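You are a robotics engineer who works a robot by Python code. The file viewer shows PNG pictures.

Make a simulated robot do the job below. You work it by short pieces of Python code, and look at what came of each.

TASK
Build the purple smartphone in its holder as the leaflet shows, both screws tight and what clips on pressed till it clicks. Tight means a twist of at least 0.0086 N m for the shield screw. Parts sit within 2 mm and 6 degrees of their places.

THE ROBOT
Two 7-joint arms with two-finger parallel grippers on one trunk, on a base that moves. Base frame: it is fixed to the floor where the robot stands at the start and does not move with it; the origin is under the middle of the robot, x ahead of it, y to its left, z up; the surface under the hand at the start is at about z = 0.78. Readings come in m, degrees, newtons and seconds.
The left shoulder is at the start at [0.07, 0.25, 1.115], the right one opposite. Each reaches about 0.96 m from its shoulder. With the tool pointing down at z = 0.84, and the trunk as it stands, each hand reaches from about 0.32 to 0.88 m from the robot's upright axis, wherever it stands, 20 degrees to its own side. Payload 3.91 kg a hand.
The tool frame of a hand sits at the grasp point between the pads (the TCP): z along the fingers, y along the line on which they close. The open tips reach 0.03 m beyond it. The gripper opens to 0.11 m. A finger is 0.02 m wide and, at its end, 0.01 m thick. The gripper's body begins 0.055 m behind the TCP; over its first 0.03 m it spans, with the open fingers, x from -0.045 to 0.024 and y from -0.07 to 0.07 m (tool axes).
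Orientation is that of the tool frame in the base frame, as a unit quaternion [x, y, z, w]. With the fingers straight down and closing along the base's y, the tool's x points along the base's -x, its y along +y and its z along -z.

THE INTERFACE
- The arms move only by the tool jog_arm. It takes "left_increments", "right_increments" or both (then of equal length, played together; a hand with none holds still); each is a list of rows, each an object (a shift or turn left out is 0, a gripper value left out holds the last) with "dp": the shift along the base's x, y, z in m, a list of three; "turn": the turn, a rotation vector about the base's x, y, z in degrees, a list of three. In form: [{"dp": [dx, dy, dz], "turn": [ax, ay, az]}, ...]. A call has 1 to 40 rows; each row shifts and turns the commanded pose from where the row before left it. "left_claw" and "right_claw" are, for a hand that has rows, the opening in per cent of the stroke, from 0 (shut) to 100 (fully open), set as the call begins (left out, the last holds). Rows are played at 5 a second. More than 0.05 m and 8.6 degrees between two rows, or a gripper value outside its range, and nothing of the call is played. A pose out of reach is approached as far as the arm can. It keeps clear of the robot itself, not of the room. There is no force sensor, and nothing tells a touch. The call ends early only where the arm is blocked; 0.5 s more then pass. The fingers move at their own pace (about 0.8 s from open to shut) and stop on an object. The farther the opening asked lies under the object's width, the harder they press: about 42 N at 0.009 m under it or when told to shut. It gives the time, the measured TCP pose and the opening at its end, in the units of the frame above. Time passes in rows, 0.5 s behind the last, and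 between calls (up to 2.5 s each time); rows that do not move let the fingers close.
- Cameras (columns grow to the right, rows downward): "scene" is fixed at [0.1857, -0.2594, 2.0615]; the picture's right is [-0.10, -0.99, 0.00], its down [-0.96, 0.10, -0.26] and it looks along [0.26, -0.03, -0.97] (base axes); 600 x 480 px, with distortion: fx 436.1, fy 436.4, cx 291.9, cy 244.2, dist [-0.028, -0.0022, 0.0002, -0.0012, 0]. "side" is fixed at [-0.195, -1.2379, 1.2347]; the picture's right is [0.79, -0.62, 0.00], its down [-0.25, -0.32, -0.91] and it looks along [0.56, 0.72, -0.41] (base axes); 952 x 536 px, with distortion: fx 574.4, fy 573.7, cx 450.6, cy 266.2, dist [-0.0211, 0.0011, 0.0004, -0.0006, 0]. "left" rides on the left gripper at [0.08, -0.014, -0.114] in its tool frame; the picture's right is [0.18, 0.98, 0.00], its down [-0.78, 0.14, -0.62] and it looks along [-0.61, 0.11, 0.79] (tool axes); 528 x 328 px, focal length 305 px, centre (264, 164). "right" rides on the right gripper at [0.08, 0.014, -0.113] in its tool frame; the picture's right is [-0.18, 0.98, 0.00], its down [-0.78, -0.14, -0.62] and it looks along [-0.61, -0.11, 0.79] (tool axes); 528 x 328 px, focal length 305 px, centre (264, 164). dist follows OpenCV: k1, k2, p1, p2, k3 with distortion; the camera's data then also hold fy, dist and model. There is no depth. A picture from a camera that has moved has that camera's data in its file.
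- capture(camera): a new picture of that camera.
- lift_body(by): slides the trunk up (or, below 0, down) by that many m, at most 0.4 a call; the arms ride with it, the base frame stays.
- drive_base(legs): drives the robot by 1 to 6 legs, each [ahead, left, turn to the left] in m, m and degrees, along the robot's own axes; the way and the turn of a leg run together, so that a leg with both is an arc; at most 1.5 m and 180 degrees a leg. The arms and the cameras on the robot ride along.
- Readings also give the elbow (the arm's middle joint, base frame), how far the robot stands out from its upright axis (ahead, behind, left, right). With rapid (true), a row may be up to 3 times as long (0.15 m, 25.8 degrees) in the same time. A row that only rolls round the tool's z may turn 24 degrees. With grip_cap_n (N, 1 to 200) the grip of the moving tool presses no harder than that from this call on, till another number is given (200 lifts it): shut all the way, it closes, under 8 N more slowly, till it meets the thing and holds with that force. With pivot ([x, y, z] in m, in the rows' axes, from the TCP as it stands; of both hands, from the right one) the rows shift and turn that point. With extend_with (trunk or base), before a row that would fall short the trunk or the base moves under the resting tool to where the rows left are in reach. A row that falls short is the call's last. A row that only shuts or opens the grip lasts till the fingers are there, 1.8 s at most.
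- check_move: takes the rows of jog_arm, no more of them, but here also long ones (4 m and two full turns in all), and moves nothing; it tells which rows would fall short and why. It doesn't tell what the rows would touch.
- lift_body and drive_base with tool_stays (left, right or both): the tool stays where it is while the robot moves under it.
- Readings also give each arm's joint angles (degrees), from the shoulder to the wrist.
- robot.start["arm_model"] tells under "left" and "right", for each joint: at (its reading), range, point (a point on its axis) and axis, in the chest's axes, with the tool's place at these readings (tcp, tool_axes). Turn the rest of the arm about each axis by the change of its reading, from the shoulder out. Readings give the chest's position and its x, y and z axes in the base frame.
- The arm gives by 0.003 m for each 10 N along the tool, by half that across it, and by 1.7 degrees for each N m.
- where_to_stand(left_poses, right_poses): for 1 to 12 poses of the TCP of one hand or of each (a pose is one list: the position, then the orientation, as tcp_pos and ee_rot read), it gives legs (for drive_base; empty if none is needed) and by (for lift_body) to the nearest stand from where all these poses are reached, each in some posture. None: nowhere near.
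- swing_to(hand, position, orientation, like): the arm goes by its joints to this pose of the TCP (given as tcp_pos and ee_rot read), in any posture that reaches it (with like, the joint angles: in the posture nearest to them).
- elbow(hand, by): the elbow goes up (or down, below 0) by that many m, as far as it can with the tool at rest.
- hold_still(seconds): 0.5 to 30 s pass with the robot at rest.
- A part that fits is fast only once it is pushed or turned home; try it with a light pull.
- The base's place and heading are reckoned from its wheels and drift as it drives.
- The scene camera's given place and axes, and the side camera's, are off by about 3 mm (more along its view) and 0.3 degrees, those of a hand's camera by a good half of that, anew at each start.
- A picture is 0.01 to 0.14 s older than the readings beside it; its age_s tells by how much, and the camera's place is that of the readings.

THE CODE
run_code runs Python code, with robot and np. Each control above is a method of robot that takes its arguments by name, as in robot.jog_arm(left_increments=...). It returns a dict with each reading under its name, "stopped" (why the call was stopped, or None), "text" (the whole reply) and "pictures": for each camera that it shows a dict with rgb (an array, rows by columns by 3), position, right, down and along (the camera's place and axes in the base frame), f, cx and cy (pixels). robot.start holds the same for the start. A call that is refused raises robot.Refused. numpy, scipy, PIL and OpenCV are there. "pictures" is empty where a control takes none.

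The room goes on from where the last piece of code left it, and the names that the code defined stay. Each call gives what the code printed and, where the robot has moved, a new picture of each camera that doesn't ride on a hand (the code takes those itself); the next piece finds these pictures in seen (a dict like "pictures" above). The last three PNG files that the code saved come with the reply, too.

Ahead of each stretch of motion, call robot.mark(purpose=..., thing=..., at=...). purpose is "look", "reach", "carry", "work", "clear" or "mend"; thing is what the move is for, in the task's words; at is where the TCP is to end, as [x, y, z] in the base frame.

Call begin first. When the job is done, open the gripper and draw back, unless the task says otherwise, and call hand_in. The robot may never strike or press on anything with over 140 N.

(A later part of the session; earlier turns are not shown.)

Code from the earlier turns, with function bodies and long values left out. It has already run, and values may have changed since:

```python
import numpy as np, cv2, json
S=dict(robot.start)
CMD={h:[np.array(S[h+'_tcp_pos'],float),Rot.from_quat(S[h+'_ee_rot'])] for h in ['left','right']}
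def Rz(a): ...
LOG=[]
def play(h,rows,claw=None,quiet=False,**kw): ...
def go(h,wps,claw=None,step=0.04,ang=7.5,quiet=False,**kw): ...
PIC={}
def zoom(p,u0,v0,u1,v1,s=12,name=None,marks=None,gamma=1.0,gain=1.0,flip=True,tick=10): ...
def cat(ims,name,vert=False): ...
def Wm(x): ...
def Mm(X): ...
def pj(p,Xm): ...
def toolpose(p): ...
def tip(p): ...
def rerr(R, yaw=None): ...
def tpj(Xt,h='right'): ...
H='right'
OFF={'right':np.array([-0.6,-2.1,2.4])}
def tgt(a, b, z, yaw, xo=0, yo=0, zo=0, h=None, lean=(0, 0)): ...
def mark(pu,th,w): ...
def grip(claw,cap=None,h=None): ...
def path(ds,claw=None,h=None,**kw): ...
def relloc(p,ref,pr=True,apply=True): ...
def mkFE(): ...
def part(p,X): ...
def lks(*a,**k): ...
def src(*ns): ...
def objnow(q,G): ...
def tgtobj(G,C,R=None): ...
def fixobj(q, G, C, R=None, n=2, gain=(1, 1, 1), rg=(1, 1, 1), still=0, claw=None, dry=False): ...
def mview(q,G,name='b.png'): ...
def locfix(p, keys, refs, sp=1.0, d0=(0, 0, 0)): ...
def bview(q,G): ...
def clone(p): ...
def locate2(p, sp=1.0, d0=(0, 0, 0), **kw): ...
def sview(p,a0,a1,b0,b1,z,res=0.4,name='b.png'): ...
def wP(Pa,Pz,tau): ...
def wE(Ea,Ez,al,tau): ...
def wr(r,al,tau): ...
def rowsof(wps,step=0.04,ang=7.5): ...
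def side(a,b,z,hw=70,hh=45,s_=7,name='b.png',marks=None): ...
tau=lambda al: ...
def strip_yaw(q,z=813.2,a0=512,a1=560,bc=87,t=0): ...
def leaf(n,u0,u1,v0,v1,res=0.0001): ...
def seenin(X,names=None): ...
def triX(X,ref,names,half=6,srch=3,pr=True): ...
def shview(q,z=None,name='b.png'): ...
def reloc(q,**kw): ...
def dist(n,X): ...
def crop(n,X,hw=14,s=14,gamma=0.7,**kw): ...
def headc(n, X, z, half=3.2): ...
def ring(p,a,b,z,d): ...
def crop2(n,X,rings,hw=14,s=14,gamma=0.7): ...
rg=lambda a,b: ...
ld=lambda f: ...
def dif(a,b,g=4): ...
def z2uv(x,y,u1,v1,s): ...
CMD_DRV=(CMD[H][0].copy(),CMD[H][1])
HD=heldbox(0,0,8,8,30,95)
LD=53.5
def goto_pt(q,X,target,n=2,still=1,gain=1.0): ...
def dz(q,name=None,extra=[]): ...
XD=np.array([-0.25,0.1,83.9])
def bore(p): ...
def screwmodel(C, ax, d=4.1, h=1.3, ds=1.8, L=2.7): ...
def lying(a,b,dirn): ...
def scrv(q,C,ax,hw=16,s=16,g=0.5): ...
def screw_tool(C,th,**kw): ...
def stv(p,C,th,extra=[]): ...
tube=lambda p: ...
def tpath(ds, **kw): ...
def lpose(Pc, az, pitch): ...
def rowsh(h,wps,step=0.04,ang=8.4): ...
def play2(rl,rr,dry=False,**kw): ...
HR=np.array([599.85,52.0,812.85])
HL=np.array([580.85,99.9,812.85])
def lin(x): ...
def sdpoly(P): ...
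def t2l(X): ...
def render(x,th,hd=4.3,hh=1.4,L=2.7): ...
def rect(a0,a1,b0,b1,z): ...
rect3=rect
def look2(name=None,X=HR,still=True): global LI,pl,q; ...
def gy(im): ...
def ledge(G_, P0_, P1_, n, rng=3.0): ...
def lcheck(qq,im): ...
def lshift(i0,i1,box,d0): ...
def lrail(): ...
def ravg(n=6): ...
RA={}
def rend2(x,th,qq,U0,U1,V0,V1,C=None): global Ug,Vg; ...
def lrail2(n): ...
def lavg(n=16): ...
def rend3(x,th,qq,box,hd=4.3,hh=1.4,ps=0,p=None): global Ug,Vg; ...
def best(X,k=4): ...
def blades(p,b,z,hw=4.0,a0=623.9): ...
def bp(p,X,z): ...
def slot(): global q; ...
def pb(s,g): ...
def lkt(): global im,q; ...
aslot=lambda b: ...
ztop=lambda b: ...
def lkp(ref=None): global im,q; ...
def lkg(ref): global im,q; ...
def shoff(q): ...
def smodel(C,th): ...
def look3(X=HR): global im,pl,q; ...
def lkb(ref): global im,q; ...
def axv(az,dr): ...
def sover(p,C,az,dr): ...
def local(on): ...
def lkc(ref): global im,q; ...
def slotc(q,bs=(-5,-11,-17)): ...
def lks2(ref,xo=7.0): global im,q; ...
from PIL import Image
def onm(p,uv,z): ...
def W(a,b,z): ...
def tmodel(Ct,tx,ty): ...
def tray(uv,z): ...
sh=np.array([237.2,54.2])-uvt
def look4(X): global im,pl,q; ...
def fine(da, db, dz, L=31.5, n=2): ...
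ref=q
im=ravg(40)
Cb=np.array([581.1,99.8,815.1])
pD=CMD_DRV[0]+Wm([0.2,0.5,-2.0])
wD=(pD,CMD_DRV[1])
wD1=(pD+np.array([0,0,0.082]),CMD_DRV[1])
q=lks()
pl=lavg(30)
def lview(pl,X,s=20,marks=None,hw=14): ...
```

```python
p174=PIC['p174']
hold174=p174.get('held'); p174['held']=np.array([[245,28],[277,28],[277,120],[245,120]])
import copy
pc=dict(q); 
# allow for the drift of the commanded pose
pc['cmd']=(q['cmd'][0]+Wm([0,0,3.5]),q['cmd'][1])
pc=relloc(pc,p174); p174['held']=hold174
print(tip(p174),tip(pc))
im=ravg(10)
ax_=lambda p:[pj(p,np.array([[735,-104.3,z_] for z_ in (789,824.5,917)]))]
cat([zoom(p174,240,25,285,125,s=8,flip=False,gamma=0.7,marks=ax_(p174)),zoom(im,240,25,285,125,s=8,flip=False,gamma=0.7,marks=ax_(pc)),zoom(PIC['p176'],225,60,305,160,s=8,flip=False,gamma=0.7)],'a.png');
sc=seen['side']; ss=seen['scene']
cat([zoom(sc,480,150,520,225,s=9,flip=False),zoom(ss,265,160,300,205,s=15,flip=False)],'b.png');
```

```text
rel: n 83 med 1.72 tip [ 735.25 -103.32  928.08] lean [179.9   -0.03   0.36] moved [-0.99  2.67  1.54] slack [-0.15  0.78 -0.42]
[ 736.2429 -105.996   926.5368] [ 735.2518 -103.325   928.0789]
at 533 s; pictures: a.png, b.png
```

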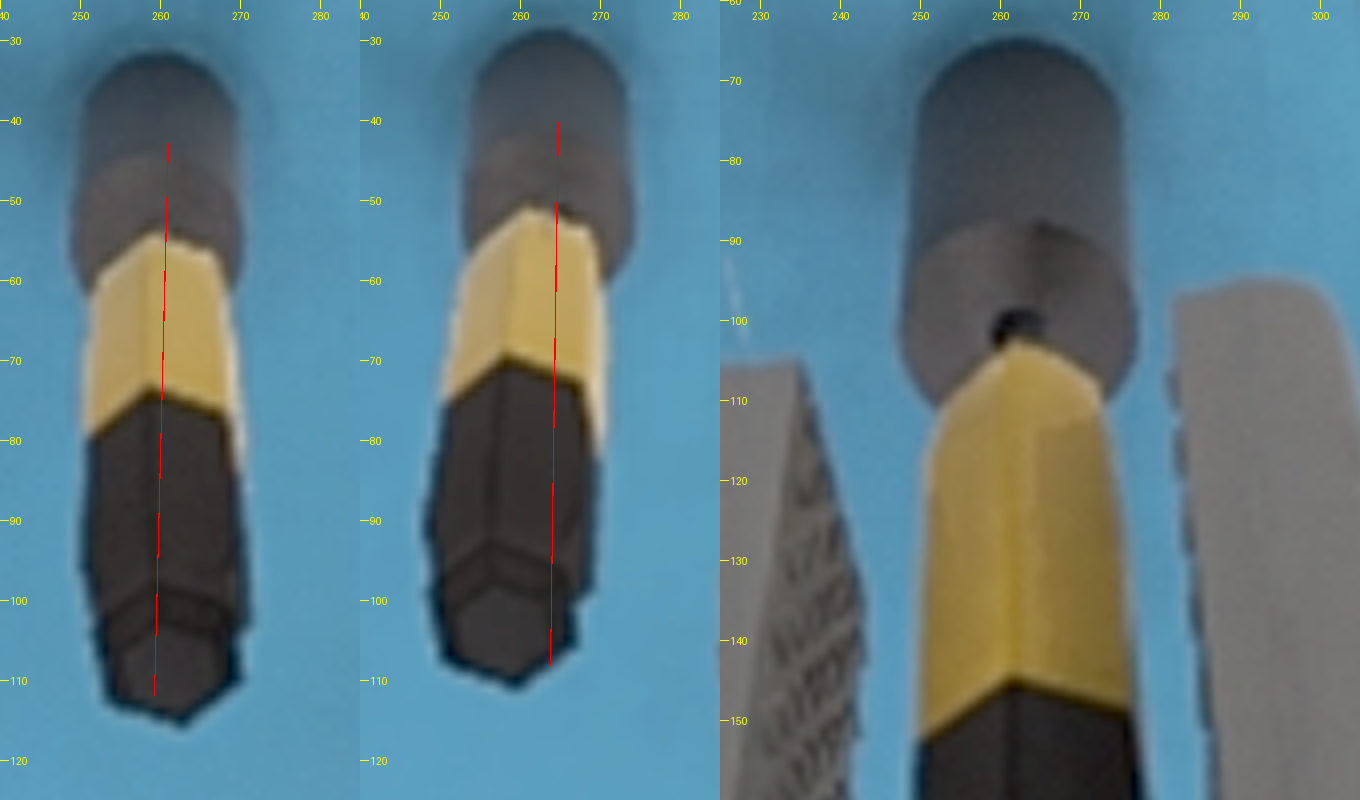

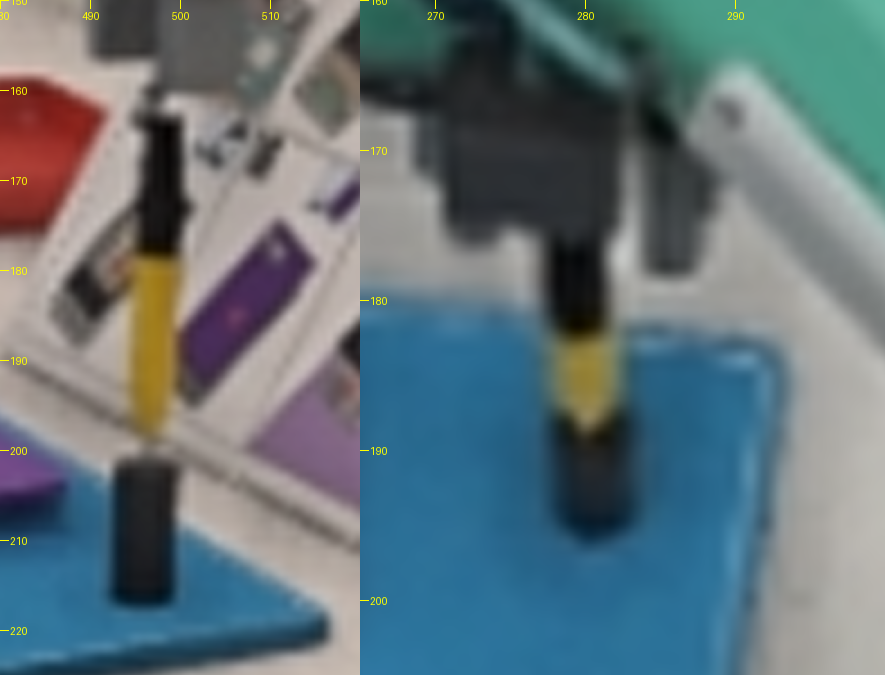

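```python
for i in list(range(120,294)):
    p=PIC.get('p%d'%i)
    if p is None or 'lo' not in p or len(p['lo'])<5: continue
    c=p['cmd']; X=part(p,[0,0,83.9])-Mm(c[0]+c[1].apply([0,0,0.0839])); X2=part(p,[0,0,83.9])-Mm(np.array(p['tcp'])+c[1].apply([0,0,0.0839])); X0=part(p,[0,0,0])-Mm(c[0])
    if i%3==0 or 178<i<188: print(i,Mm(c[0]).round(0),rerr(c[1]).round(0),'far',X.round(2),'tcp',X0.round(2),'vs read',X2.round(1),len(p['lo']),len(p['eo']))
```

```text
120 [550. -10. 818.] [-180.   -0.   -0.] far [0.26 1.02 1.07] tcp [1.   0.54 1.07] vs read [-1.2 -0.2 -0.7] 15 29
123 [528. 167. 831.] [ 0. -0. -0.] far [3.07 0.12 1.24] tcp [2.66 0.39 1.24] vs read [ 2.2 -0.8  1.1] 16 35
126 [528. 166. 820.] [ 0. -0. -0.] far [ 3.26 -1.07  1.49] tcp [ 2.8  -0.75  1.49] vs read [ 2.6 -1.1  2. ] 18 28
129 [537. 166. 899.] [ -0. -23.  -0.] far [ 2.88 -0.55  1.2 ] tcp [ 2.07 -0.5   1.56] vs read [ 2.2 -1.6  0.1] 29 44
132 [580. 158. 850.] [-90.   0.  -0.] far [ 1.5  -1.65  0.76] tcp [ 1.9  -1.69  0.75] vs read [ 0.2 -2.4  1. ] 8 18
138 [534.  79. 839.] [-90.   0.  -0.] far [ 1.55 -1.58  2.13] tcp [ 1.13 -0.29  2.12] vs read [ 1.2 -1.2  1.2] 13 55
141 [534.  79. 839.] [-90.   0.  -0.] far [ 1.39 -1.66  1.82] tcp [ 0.95 -0.52  1.81] vs read [ 1.2 -1.7 -0.1] 13 53
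144 [534. 104. 841.] [-90.   0.  -0.] far [ 1.01 -0.95  0.64] tcp [ 1.34 -0.75  0.64] vs read [-1.2 -3.2  0.2] 9 28
147 [535.  86. 838.] [-90.   0.  -0.] far [ 1.   -1.52  4.15] tcp [ 0.91 -0.53  4.14] vs read [-0.3 -2.4  0.7] 10 52
150 [470. -77. 830.] [-90.   0.  -0.] far [ 1.86 -0.    1.38] tcp [1.81 0.03 1.38] vs read [ 1.3 -0.6 -0.2] 7 0
153 [481.  76. 845.] [-90.  -0.   0.] far [1.9  0.19 1.06] tcp [0.54 0.36 1.05] vs read [ 2.4 -1.   1.1] 9 23
156 [483.  76. 838.] [-90.  -0.   0.] far [ 0.13 -0.95  3.86] tcp [ 0.34 -0.07  3.85] vs read [-0.7 -2.4  1.6] 10 38
159 [482.  76. 839.] [-90.  -0.   0.] far [ 0.86 -0.14  5.75] tcp [1.11 0.82 5.74] vs read [-0.  -2.2  1.6] 12 41
165 [588.  76. 840.] [-0.  0.  0.] far [ 1.07 -0.07  1.71] tcp [1.08 0.1  1.71] vs read [ 0.8 -2.1  0.6] 11 24
168 [573.   5. 826.] [-180.   -0.   -0.] far [-0.58  0.49  1.73] tcp [-0.54  0.29  1.73] vs read [-0.8  0.1  0.9] 13 32
171 [573.   5. 826.] [-180.   -0.   -0.] far [-0.92  0.13  1.95] tcp [-0.81 -0.05  1.95] vs read [-1.8 -0.4  1. ] 13 35
179 [579. -26. 889.] [-180.    0.    0.] far [-0.8   0.39  1.7 ] tcp [-0.72  0.05  1.7 ] vs read [-0.6 -0.8 -0.2] 19 50
180 [580. -26. 883.] [-180.    0.    0.] far [-0.83  0.58  1.28] tcp [-0.81  0.22  1.28] vs read [-2.1 -0.3 -0.3] 20 48
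181 [580. -26. 880.] [-180.    0.    0.] far [-0.72  0.11  3.32] tcp [-0.66 -0.19  3.32] vs read [-1.9 -1.   0.3] 20 48
182 [580. -26. 881.] [-180.    0.    0.] far [-0.84  0.37  2.28] tcp [-0.75  0.17  2.28] vs read [-1.7 -1.5  0.2] 20 48
183 [580. -26. 888.] [-180.    0.    0.] far [-0.98  0.73  0.82] tcp [-0.87  0.37  0.82] vs read [-1.2 -0.5 -0.7] 19 49
184 [580. -27. 884.] [-180.    0.    0.] far [-1.27  0.57  1.14] tcp [-1.2   0.16  1.14] vs read [-1.9 -0.3  0. ] 20 49
185 [580. -26. 881.] [-180.    0.    0.] far [-0.58  0.79  2.36] tcp [-0.71  0.43  2.35] vs read [-1.1 -1.  -1.3] 20 48
186 [580. -26. 881.] [-120.    0.    0.] far [ 0.07 -0.63  4.03] tcp [ 0.09 -0.41  4.03] vs read [-0.5 -2.2  0.4] 9 23
187 [ 735. -104.  911.] [180.   0.   0.] far [ 1.08 -0.53  5.3 ] tcp [ 1.14 -0.4   5.3 ] vs read [ 0.2 -0.4  4.1] 7 10
189 [565.  17. 822.] [-66.   0.   0.] far [-0.29 -0.83  2.15] tcp [-0.15 -0.26  2.14] vs read [ 1.1 -0.   1.1] 13 28
192 [565.  16. 823.] [-66.   0.   0.] far [ 0.26 -1.08  2.56] tcp [ 0.35 -0.7   2.56] vs read [ 0.8 -2.2  0.5] 11 30
204 [599.  46. 853.] [-86.   0.   0.] far [ 0.62 -2.42  2.77] tcp [ 0.88 -1.35  2.76] vs read [ 0.3 -3.5  0.8] 21 30
207 [599.  47. 842.] [-86.   0.   0.] far [ 0.41 -2.96  2.47] tcp [ 0.73 -1.78  2.46] vs read [-0.2 -1.8  1. ] 21 29
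210 [600.  47. 841.] [-86.   0.   0.] far [ 0.65 -2.58  2.91] tcp [ 1.   -1.31  2.9 ] vs read [-0.7 -2.4  1.6] 21 28
213 [600.  45. 840.] [-86.   0.   0.] far [ 0.6  -2.16  2.7 ] tcp [ 0.96 -0.86  2.69] vs read [-0.3 -2.8  1.4] 18 28
216 [623. -34. 828.] [-90.   0.  -2.] far [ 1.14 -2.72  2.46] tcp [ 1.22 -1.41  2.4 ] vs read [ 0.3 -1.7 -0.5] 8 0
219 [623. -34. 827.] [-90.   0.  -2.] far [ 1.04 -2.66  2.55] tcp [ 1.14 -1.47  2.5 ] vs read [-0.  -2.1 -0.3] 7 0
222 [623. -34. 827.] [-90.   0.  -2.] far [ 0.77 -2.07  2.46] tcp [ 1.   -0.98  2.41] vs read [ 0.3 -2.7  0.7] 7 0
225 [623. -35. 826.] [-90.   0.  -2.] far [-0.07 -2.45  2.52] tcp [ 0.24 -0.97  2.46] vs read [ 0.3 -0.8  1. ] 7 0
228 [623. -35. 831.] [-90.   0.  -2.] far [ 0.67 -2.05  1.72] tcp [ 0.55 -1.43  1.69] vs read [ 1.3 -0.9  0.1] 7 0
231 [616. -34. 825.] [180.   0.   0.] far [ 0.12 -0.84  3.31] tcp [-0.12 -0.94  3.31] vs read [-1.   0.6  0.6] 6 23
234 [616. -34. 825.] [180.   0.   0.] far [-0.29 -0.4   4.52] tcp [-0.43 -0.7   4.52] vs read [-0.8  0.9  1.8] 7 24
237 [624. -39. 828.] [-90.   0.  -8.] far [ 0.03 -3.09  3.46] tcp [ 0.14 -1.59  3.23] vs read [ 1.2 -2.7  1.5] 9 0
240 [623. -40. 826.] [-90.   0.  -8.] far [ 0.68 -2.28  3.93] tcp [ 1.   -0.85  3.71] vs read [-0.  -2.3  1.1] 9 0
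243 [623. -30. 825.] [-90.   0.  -8.] far [ 0.14 -2.71  4.16] tcp [ 0.45 -1.35  3.95] vs read [ 0.6 -2.1  0.3] 10 1
246 [623. -18. 823.] [-90.   0.  -8.] far [ 0.2  -2.85  3.53] tcp [ 0.75 -1.77  3.36] vs read [-0.  -2.3  0.5] 10 13
249 [623. -18. 824.] [-90.   0.  -8.] far [ 0.14 -2.74  3.26] tcp [ 0.74 -1.64  3.09] vs read [ 1.4 -1.9  0.8] 10 13
252 [622. -18. 824.] [-90.   0.  -8.] far [ 0.61 -1.92  2.84] tcp [ 0.97 -1.    2.7 ] vs read [ 1.1 -2.2  0.7] 10 13
255 [600.  48. 842.] [-86.  -0.  -4.] far [ 0.33 -1.98  4.09] tcp [ 0.69 -0.71  3.98] vs read [ 0.  -2.1  1.5] 18 28
258 [600.  48. 840.] [-86.  -0.  -4.] far [ 0.09 -2.01  4.39] tcp [ 0.57 -0.78  4.28] vs read [-0.2 -2.2 -0.6] 18 29
261 [572. -26. 822.] [-180.   -0.   -0.] far [ 0.46 -0.23  4.34] tcp [ 0.03 -0.69  4.34] vs read [0.9 0.3 1.2] 9 0
264 [572. -26. 832.] [-180.   -0.   -0.] far [ 0.93 -0.59  4.31] tcp [ 0.12 -0.53  4.3 ] vs read [-0.9  0.3  1.4] 11 0
267 [579. -27. 825.] [-83.   0.  -7.] far [ 1.2  -3.84  3.85] tcp [ 1.76 -1.41  3.51] vs read [ 0.6 -4.  -0.8] 6 0
270 [622. -28. 828.] [-90.   0.  -3.] far [ 0.97 -2.05  4.09] tcp [ 0.81 -0.28  3.97] vs read [ 0.6 -2.7  1. ] 9 0
273 [622. -21. 823.] [-90.   0.  -3.] far [ 0.36 -1.99  4.05] tcp [ 0.42 -1.02  3.98] vs read [ 0.1 -3.1  0.4] 9 0
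276 [623. -21. 823.] [-90.   0.  -3.] far [ 0.58 -1.79  4.14] tcp [ 0.75 -0.84  4.08] vs read [-0.1 -2.1  0. ] 9 0
279 [622. -21. 824.] [-90.   0.  -8.] far [ 1.11 -2.69  4.35] tcp [ 1.27 -1.54  4.17] vs read [ 0.8 -2.5 -0.3] 9 0
282 [622. -20. 823.] [-90.   0.  -8.] far [ 0.92 -2.41  3.64] tcp [ 1.05 -1.25  3.46] vs read [-0.2 -1.9  0.4] 9 0
285 [622. -20. 823.] [-90.  -0. -10.] far [ 0.78 -2.56  4.44] tcp [ 1.14 -1.44  4.22] vs read [-1.2 -3.   1.1] 8 0
288 [577. 100. 845.] [-160.   -7.   -3.] far [-0.43 -0.89  5.51] tcp [ 0.3  -1.    5.42] vs read [-0.3 -0.2  1.4] 10 33
291 [577. 100. 839.] [-160.   -7.   -2.] far [-0.97 -1.4   5.71] tcp [-0.06 -1.41  5.59] vs read [-1.  -1.5  2.6] 10 30
at 533 s; pictures: none, as the robot has not moved
```

```python
dv=np.array([733.1,-104.2,845.3])-tip(pc); print(dv)
wD=(CMD[H][0]+Wm(dv),CMD[H][1])
go(H,[(CMD[H][0]+Wm([-0.5,0,-14]),CMD[H][1],0.008),(wD[0]+Wm([0,0.2,10]),wD[1],0.02),wD+(0.005,),wD])
q=lks()
p176=PIC['p176']; h176=p176.get('held'); p176['held']=np.array([[245,60],[280,60],[285,220],[245,220]])
pc=dict(q); pc['cmd']=(q['cmd'][0]+Wm([0.2,0.4,2.8]),q['cmd'][1]); pc=relloc(pc,p176); p176['held']=h176
im=ravg(8)
cat([zoom(p176,235,60,295,160,s=8,flip=False,gamma=0.7,marks=ax_(p176)),zoom(im,235,60,295,160,s=8,flip=False,gamma=0.7,marks=ax_(pc))],'a.png');
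```

```text
[ -2.1518  -0.875  -82.7789]
right t 534.7 pos [ 0.6873 -0.2769  0.8745] err mm [ 0.6 -0.3  3.8] rot err [0.38 0.3  0.13] gap 0.0261 stopped None
  p295 tip [ 731.79 -105.16  845.36] yaw,lean [-179.84   -0.13    0.52] slack [-1.05  0.51  0.6 ] lm 4 edges 0 res 0.25
 rel: n 40 med 1.87 tip [ 731.79 -105.01  845.  ] lean [-179.87   -0.32    0.51] moved [-2.68 -0.98 -0.22] slack [-0.93 -1.   -0.24]
at 535 s; pictures: scene, side, a.png
```

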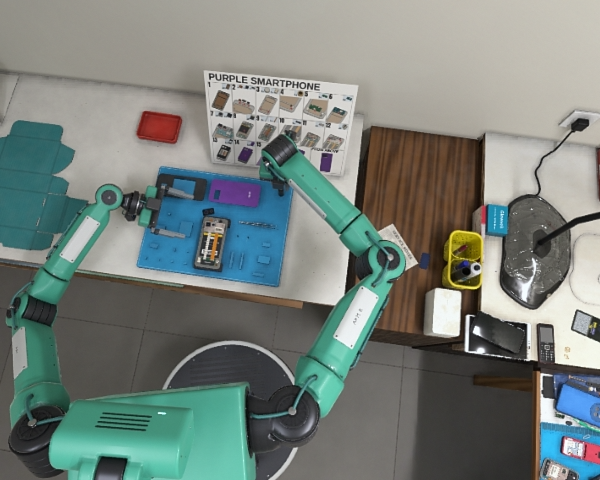

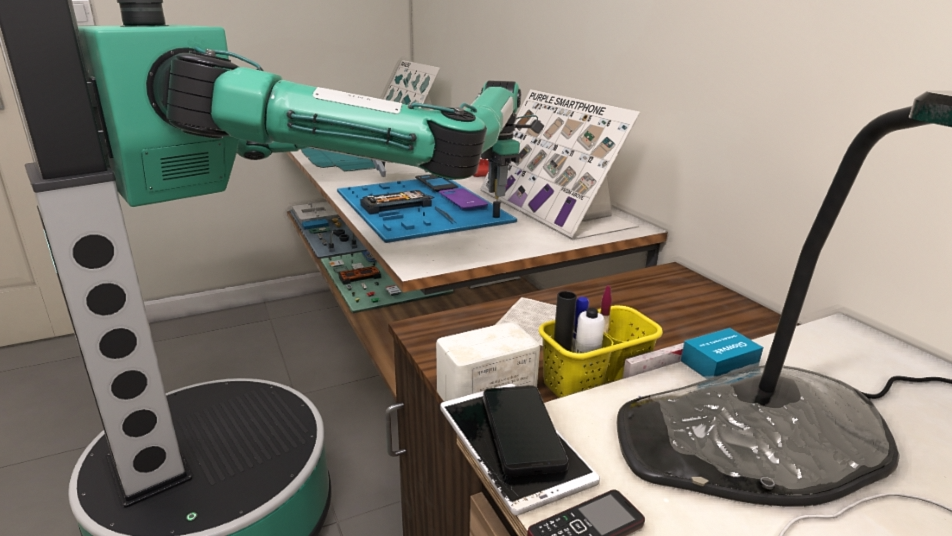

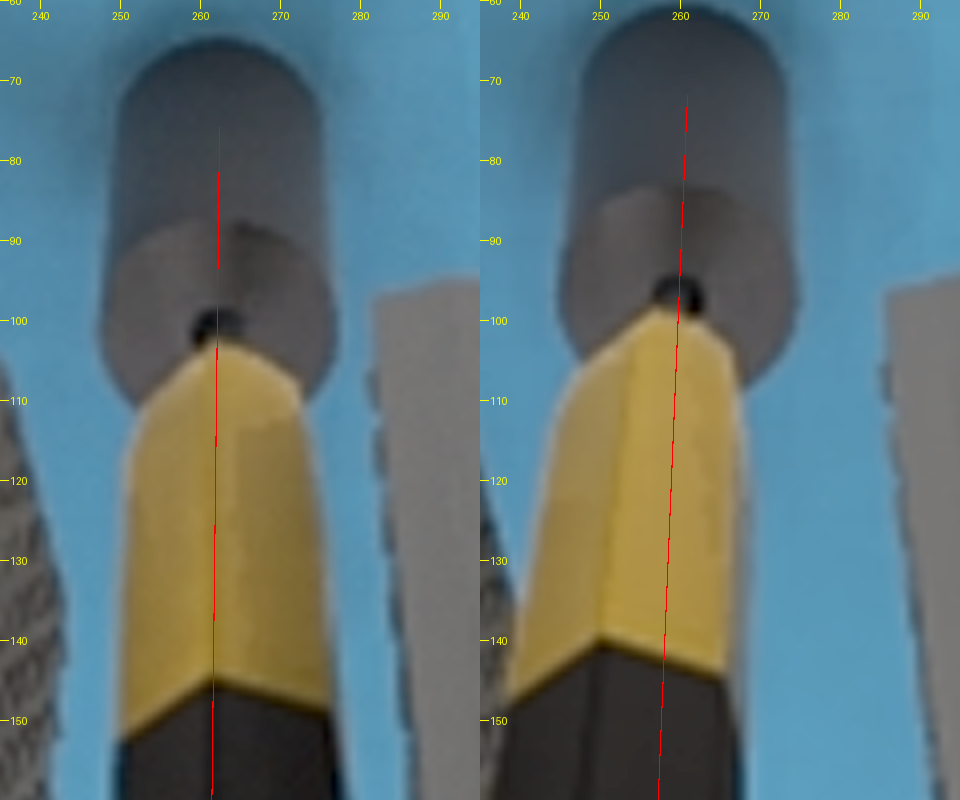

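```python
play(H,[{'dp':[0.001,0.001,0]},{'dp':[0,0,0]}],None,True)
grip(0,10)
q=lks(); DRV0=q; CMD_DRV2=(CMD[H][0].copy(),CMD[H][1]); READ_DRV=np.array(S['right_tcp_pos']); imD0=ravg(8)
cat([zoom(PIC['p177'],235,60,295,160,s=8,flip=False,gamma=0.7),zoom(imD0,235,60,295,160,s=8,flip=False,gamma=0.7)],'a.png');
```

```text
gap 0.0134 t 537.1
  p296 tip [ 732.19 -104.38  845.3 ] yaw,lean [179.99   0.03   0.64] slack [-1.39  0.08  0.53] lm 5 edges 0 res 0.46
at 538 s; pictures: scene, side, a.png
```

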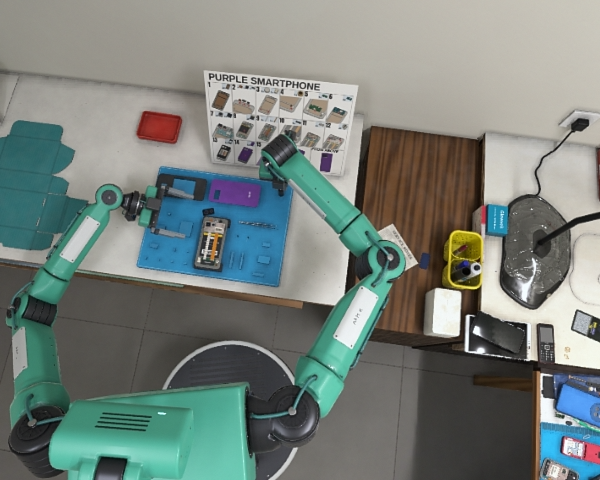

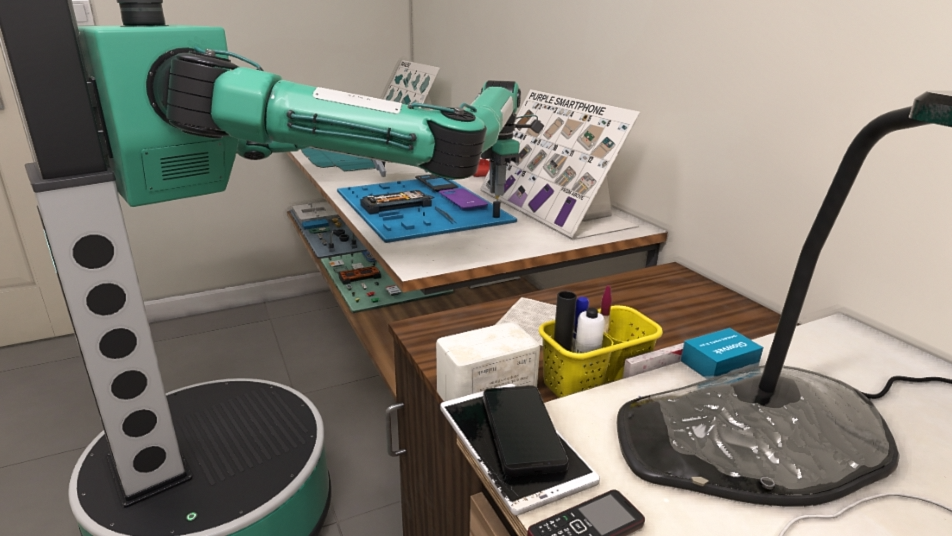

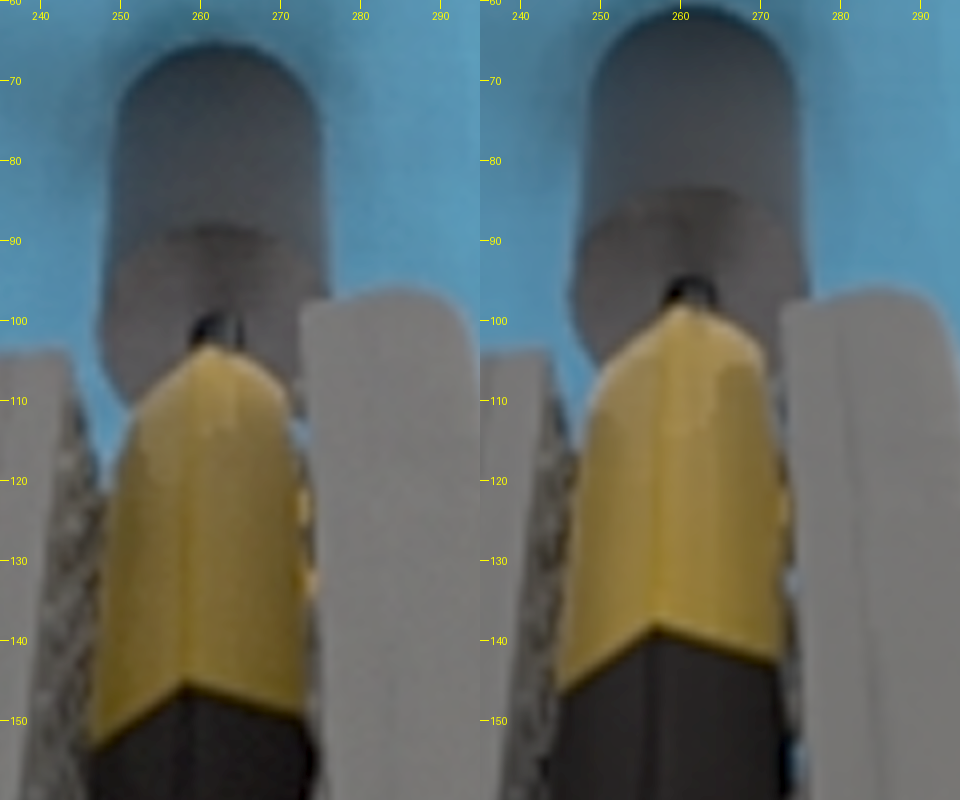

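```python
grip(15.5)
play(H,[{'dp':[0.0009,0.0,0]},{'dp':[0,0,0]}],None,True)
q=lks(); im=ravg(8)
cat([zoom(imD0,235,60,295,130,s=8,flip=False,gamma=0.7),zoom(im,235,60,295,130,s=8,flip=False,gamma=0.7)],'a.png');
```

```text
gap 0.0174 t 538.4
  p297 tip [ 733.49 -103.92  845.28] yaw,lean [179.99  -0.11   0.48] slack [-0.96  0.33  0.51] lm 4 edges 0 res 0.25
at 539 s; pictures: scene, side, a.png
```

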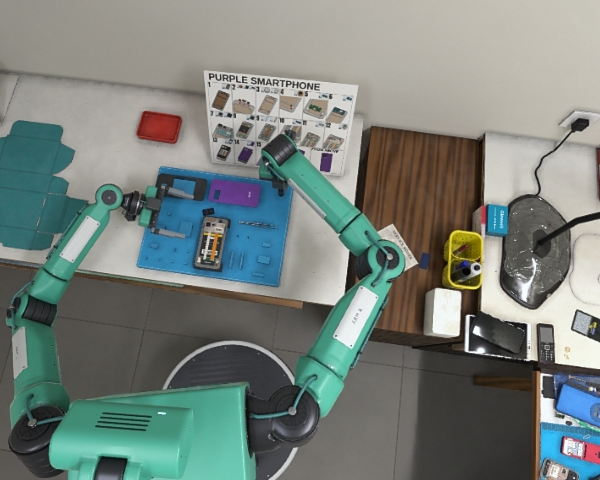

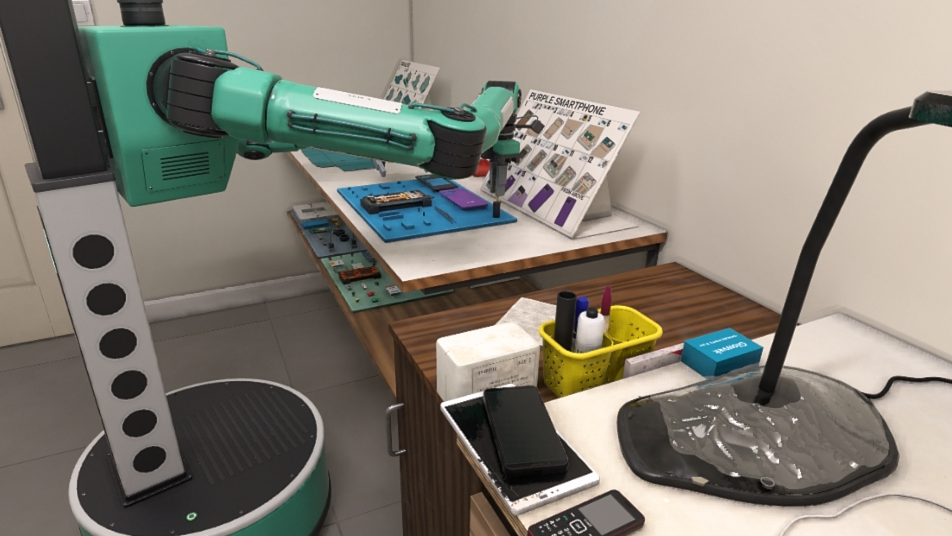

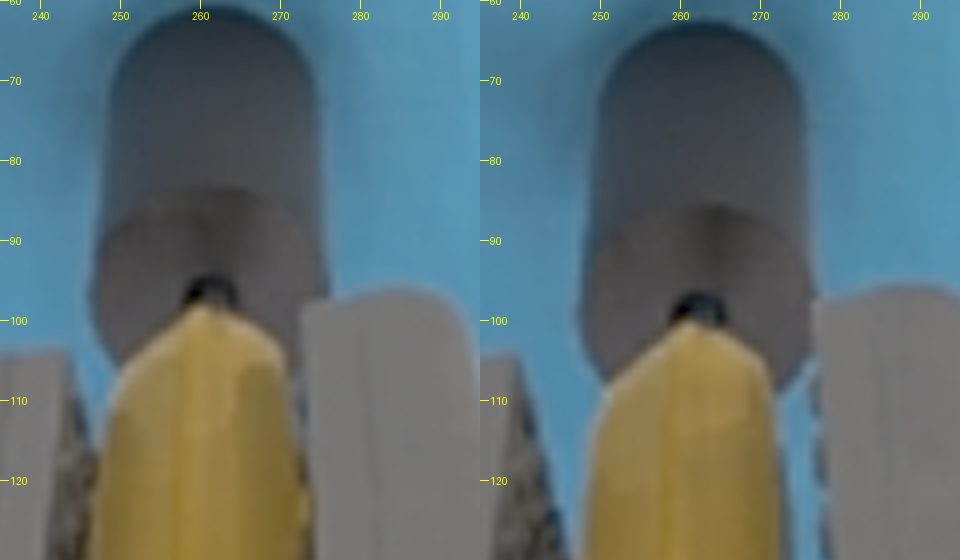

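```python
grip(0,10)
q=lks(); DRV0=q; CMD_DRV2=(CMD[H][0].copy(),CMD[H][1]); READ_DRV=np.array(S['right_tcp_pos']); imD0=ravg(8)
XD=np.array([1.25,0.1,83.9])
OFF[H]=np.array([0.0,-0.6,5.0])
wH=tgt(581.1,99.8,821.5,-180,xo=1.0,zo=53.9)
mark('carry','screwdriver',wH)
go(H,[(CMD[H][0]+Wm([0,0,8]),CMD[H][1],0.008),(CMD[H][0]+Wm([0,0,47]),CMD[H][1],0.016),tgt(700,-60,845,-180,zo=53.9)+(0.03,),tgt(595,82,838,-180,zo=53.9)+(0.04,),(wH[0]+Wm([0,0,6]),wH[1],0.015),wH+(0.006,),wH])
print(HD)
HD2=np.array(HD)+[0,-3]
q=lks(held=HD2); im=ravg(12); pl=lavg(20)
print(part(q,XD).round(2),shoff(q),S["right joints allow a turn about the tool's z of"],S['right_joint angles'])
uvt=pj(pl,part(q,XD))+sh
cat([zoom(im,247,60,277,92,16,flip=False,gamma=0.7,marks=[tpj(XD),ring(q,581.1,99.8,815.8,4.1)]),zoom(pl,225,42,255,74,16,gamma=0.9,marks=[uvt,ring(pl,581.1,99.8,815.8,4.1)+sh])],'a.png')
cat([Image.fromarray(q['rgb']),Image.fromarray(pl['rgb'][::-1,::-1])],'b.png');
```

```text
gap 0.0136 t 540.0
  p298 tip [ 734.24 -103.99  845.18] yaw,lean [-179.24    0.02    0.25] slack [-0.2   0.25  0.41] lm 2 edges 0 res 0.64
right t 544.4 pos [ 0.5881 -0.0421  0.9057] err mm [ 0.8 -1.2  5.3] rot err [ 0.38  0.3  -0.09] gap 0.0136 stopped None
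[[253.6507 128.2783]
 [256.1427  80.5847]
 [273.568  125.1447]
 [271.3655  77.9233]
 [249.4462 110.4927]
 [253.0362  65.6101]
 [270.1655 107.0912]
 [268.7231  62.7774]]
  p299 tip [579.51  98.64 875.92] yaw,lean [179.98  -0.33   0.38] slack [-0.59 -1.16  0.52] lm 16 edges 36 res 0.73
[580.45  98.9  822.01] [ 0.67 -0.61] [90.0, -250.0] [76.3, 21.5, -74.7, 94.3, -102.1, 100.5, 83.9]
at 545 s; pictures: scene, side, a.png, b.png
```

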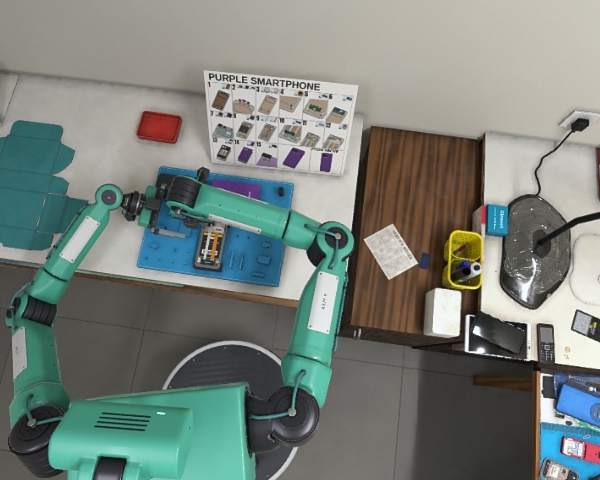

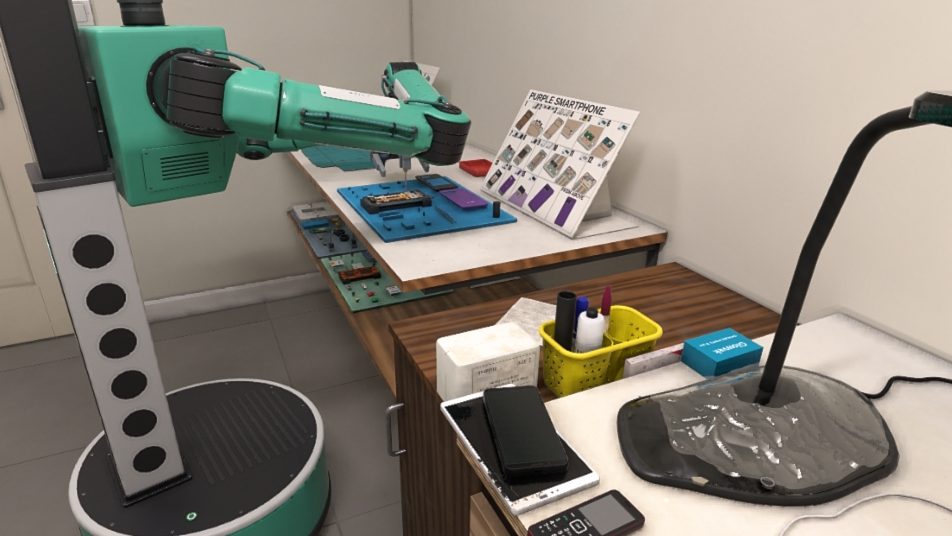

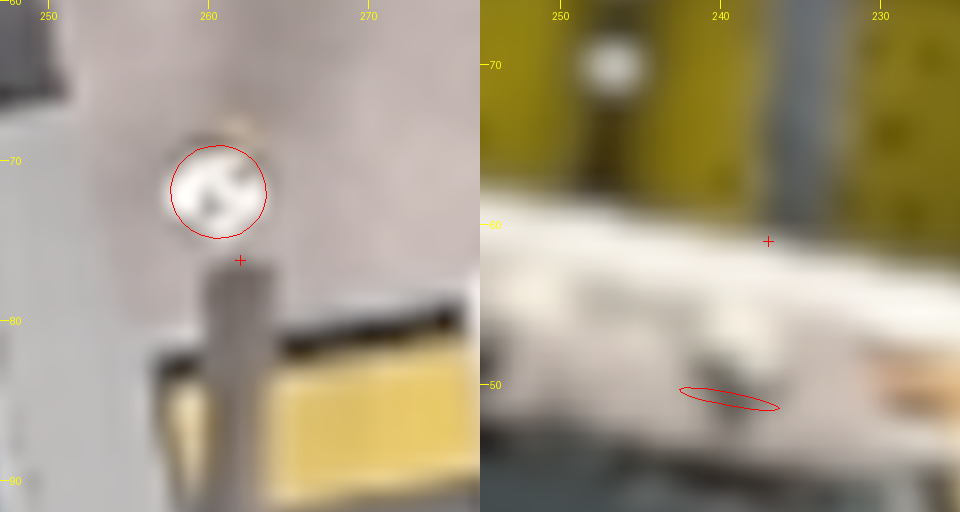

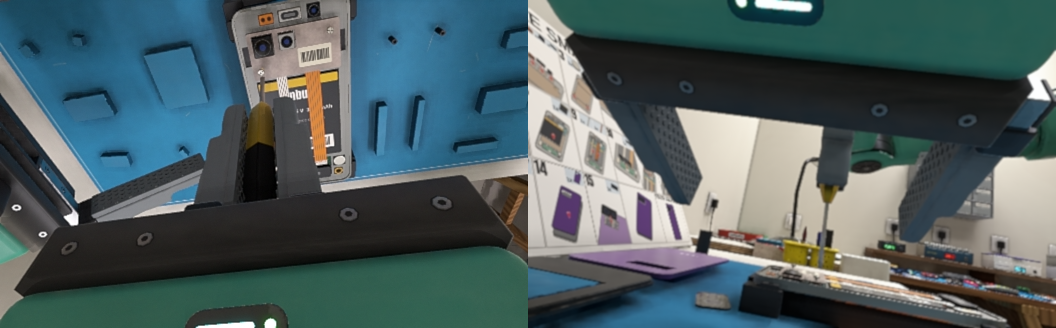

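```python
pl=lavg(40); PIC['l_'+q['name']]=pl
print(Mm(pl['position']))
def lmarks(pl,s_):
    m=[pj(pl,np.array(rect3(590.75,603.25,89.65,102.15,814.45)))+s_, pj(pl,np.array(rect3(592.85,602.35,75.35,84.85,814.35)))+s_,pj(pl,np.array(rect3(467.45,620.98,38.78,113.02,811.25)))+s_]
    for X in ((581.1,99.8),(600,52)): m+=[pj(pl,r_)+s_ for r_ in screwmodel([X[0],X[1],815.1],[0,0,-1],4.1,1.3,1.6,1.6)]
    return m
s0=np.array([-3.2,1.5])
cat([zoom(pl,222,38,310,72,12,gamma=1.3),zoom(pl,222,38,310,72,12,gamma=1.3,marks=lmarks(pl,s0)+[pj(pl,np.array([part(q,XD),part(q,XD-[0,0,20])]))+s0])],'a.png',True)
cat([dz(PIC[k]) for k in ('p179','p180')],'b.png');
```

```text
[582.9108 310.7127 841.3   ]
at 545 s; pictures: a.png, b.png
```

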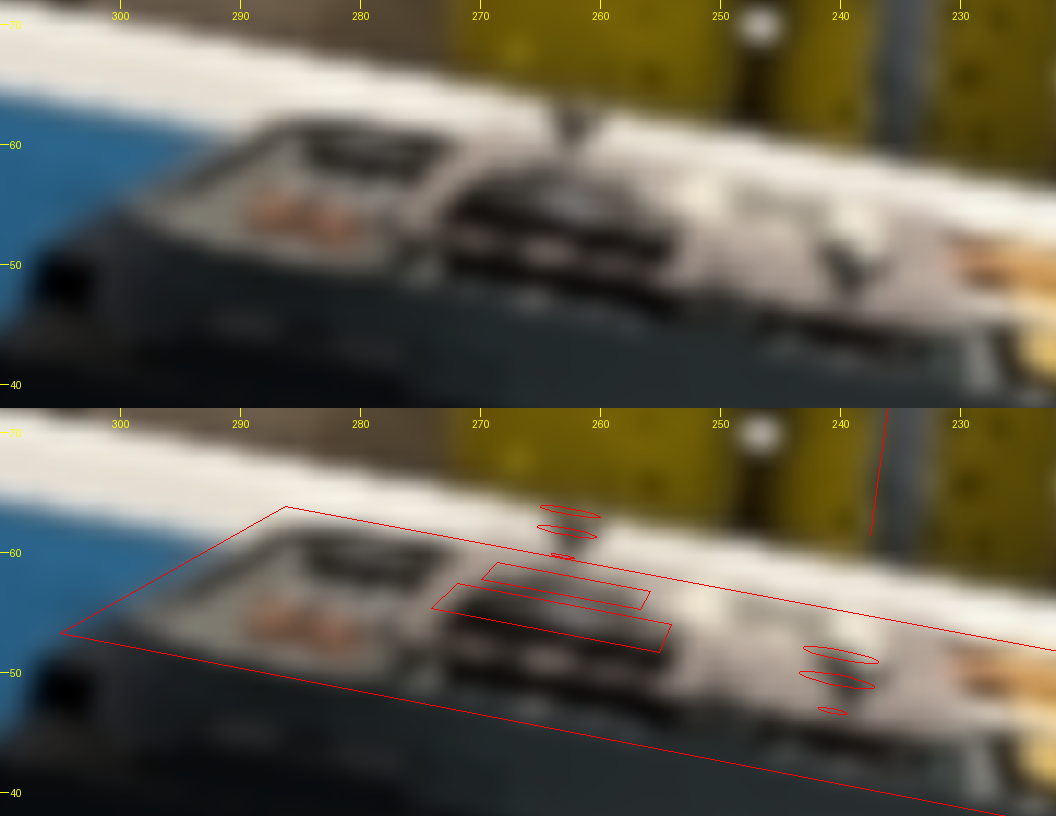

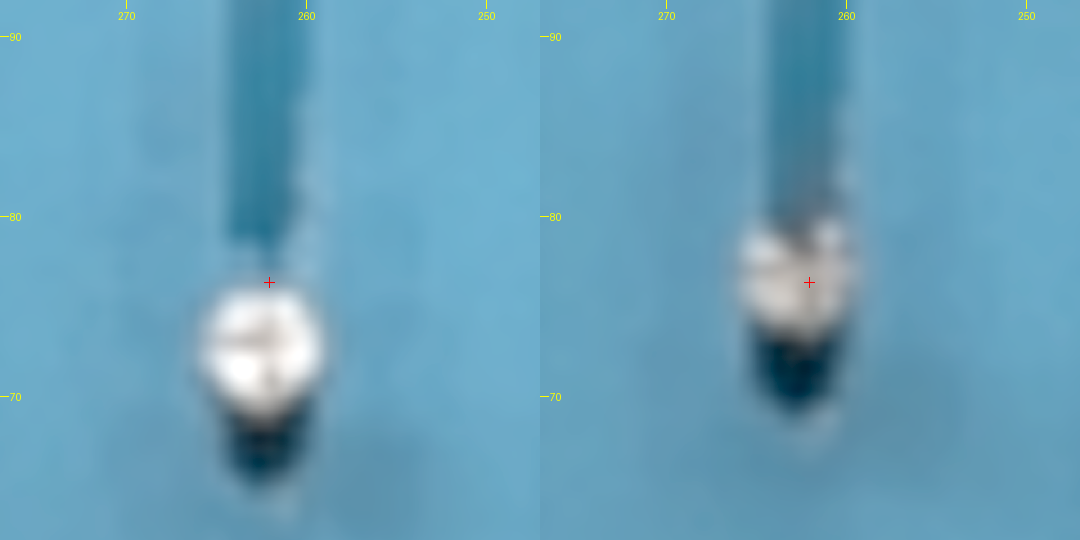

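```python
PL0=dict(pl); sh=np.array([-3.7,1.5]); q180=q; pl180=pl
def lpj(X): return pj(PL0,np.array(X,float))+sh
def lring(a,b,z,d): return ring(PL0,a,b,z,d)+sh
def roll(deg,step=22.5,tail=0,**kw):
    n=int(np.ceil(abs(deg)/step-1e-6)); ax=-CMD[H][1].apply([0,0,1])
    return play(H,[{'dp':[0,0,0],'turn':(ax*deg/n).tolist()}]*n+[{'dp':[0,0,0]}]*tail,None,True,**kw)
def dlook(X,n=16,name='a.png'):
    global q,pl,im
    q=lks(held=HD2); im=ravg(n); pl=lavg(n); RA[q['name']]=im; PIC['l_'+q['name']]=pl
    t=part(q,XD); print('  driver tip',t.round(2),'gap',S['right_finger_gap'],'read-cmd',(Mm(q['tcp'])-Mm(q['cmd'][0])).round(1),'yaw',rerr(q['R']).round(1))
    u,v=lpj([X[0],X[1],815.8]).round().astype(int)
    return cat([zoom(im,247,60,277,92,16,flip=False,gamma=0.9,marks=[tpj(XD),ring(q,X[0],X[1],815.8,4.1)]),zoom(pl,u-15,v-10,u+15,v+22,16,gamma=1.2,marks=[lpj(t),lring(X[0],X[1],815.8,4.1)])],name)
SL=(581.1,99.8); SR=(600.0,52.0)
XD=tray((262.0,76.3),85.7); print(XD)
mark('work','left shield screw',(CMD[H][0],CMD[H][1]))
roll(200)
dlook(SL);
```

```text
[ 0.5391 -0.0703 85.7   ]
  p300 tip [581.84  99.05 876.3 ] yaw,lean [19.64 -0.05 -0.07] slack [ 1.74 -0.75  0.9 ] lm 10 edges 25 res 0.47
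  driver tip [581.31  98.74 820.6 ] gap 0.0136 read-cmd [ 0.9 -0.2  3.5] yaw [19.5  0.  -0.5]
at 548 s; pictures: scene, side, a.png
```

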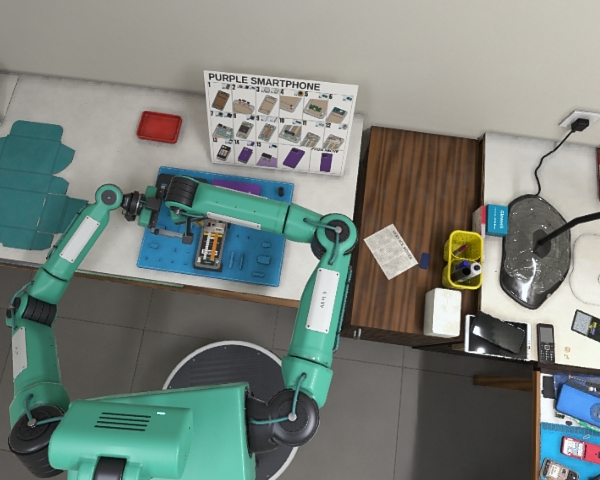

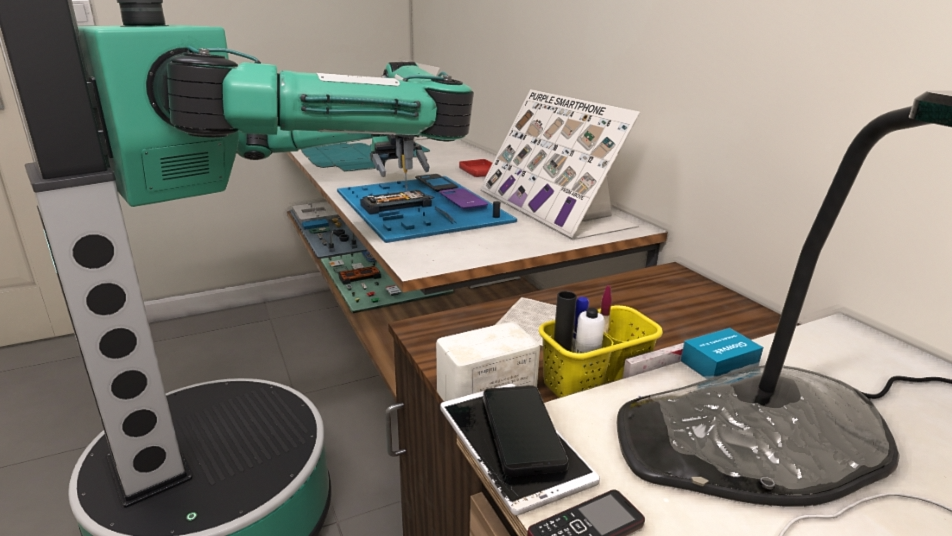

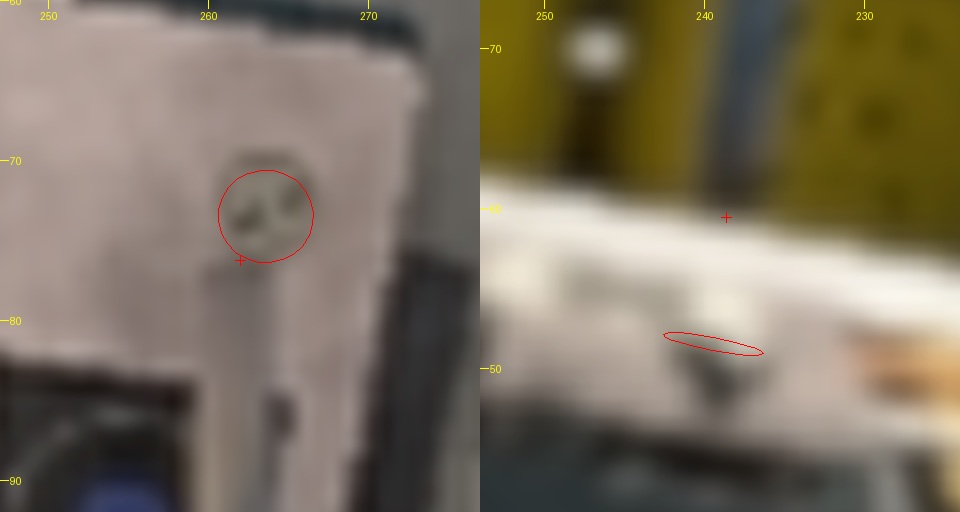

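```python
t0=part(q180,XD); t1=part(q,XD); print(t0,t1)
y1=np.radians(20); Mx=np.array([[1,0,1,0],[0,1,0,-1],[1,0,-np.cos(y1),-np.sin(y1)],[0,1,-np.sin(y1),np.cos(y1)]])
sol=np.linalg.solve(Mx,np.r_[t0[:2],t1[:2]]); print(sol)
WAND=np.array([-0.85,-0.35]); sh=np.array([-4.1,1.5])
def ctip(): return Mm(CMD[H][0]+CMD[H][1].apply([WAND[0]/1000,WAND[1]/1000,0.0857]))
def twist(deg,d=(0,0,0),step=7.5,n=None,tail=0,**kw):
    # turn about the upright through the driver's tip, and shift the tip by d
    n=n or max(1,int(np.ceil(abs(deg)/step-1e-6))); rows=[]; Rc=CMD[H][1]; wv=np.array([WAND[0],WAND[1],0])/1000
    for i in range(n):
        Rn=Rz(deg/n)*Rc; rows.append({'dp':(Wm(d)/n+Rc.apply(wv)-Rn.apply(wv)).tolist(),'turn':[0,0,deg/n]}); Rc=Rn
    return play(H,rows+[{'dp':[0,0,0]}]*tail,None,True,**kw)
dv=np.array([SL[0],SL[1],817.0])-t1; print(dv)
twist(15,dv,n=3,tail=1)
dlook(SL);
```

```text
[579.7261  99.0777 820.2194] [581.3054  98.7405 820.5989]
[580.486   98.7699  -0.7599  -0.3078]
[-0.2054  1.0595 -3.5989]
  p301 tip [581.19 100.78 872.15] yaw,lean [35.06  0.03  0.06] slack [1.27 0.16 0.35] lm 10 edges 24 res 0.35
  driver tip [580.82 100.47 816.45] gap 0.0136 read-cmd [1.  0.5 5.4] yaw [35.   0.4 -0.1]
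at 549 s; pictures: scene, side, a.png
```

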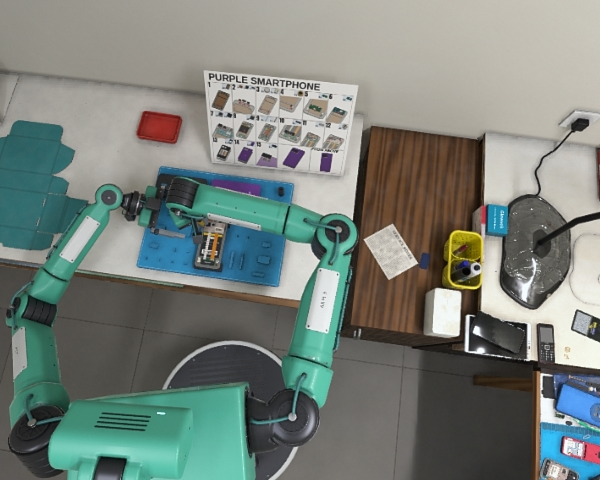

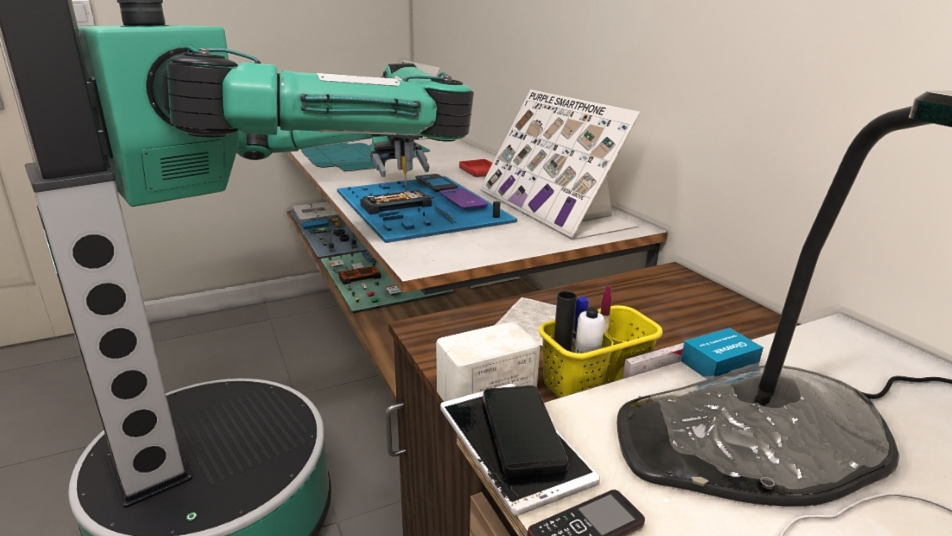

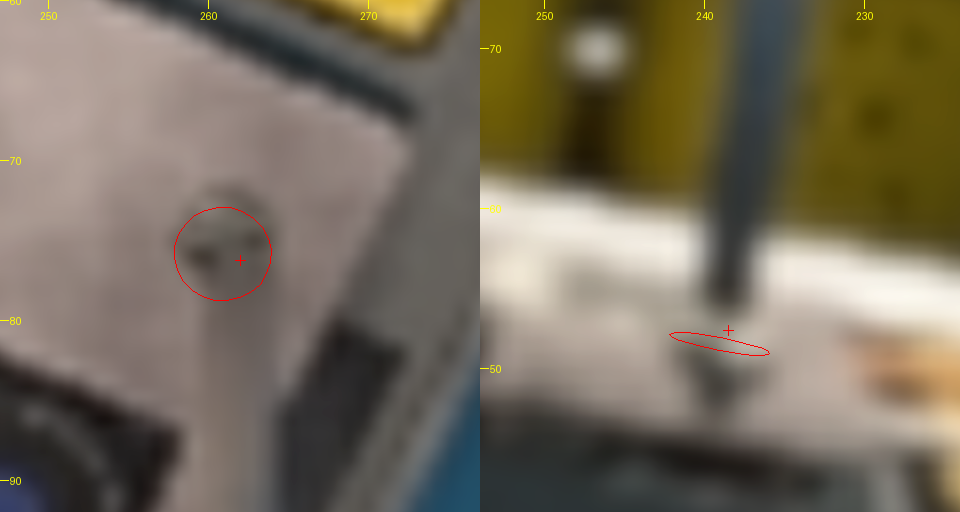

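```python
twist(0,(0.22,-0.6,0),n=1,tail=1)
dlook(SL);
```

```text
p302 tip [581.25 100.13 872.18] yaw,lean [35.04  0.04  0.11] slack [1.11 0.11 0.38] lm 10 edges 24 res 0.45
  driver tip [580.89  99.87 816.48] gap 0.0136 read-cmd [0.1 0.1 4. ] yaw [35.   0.4 -0.1]
at 550 s; pictures: scene, side, a.png
```

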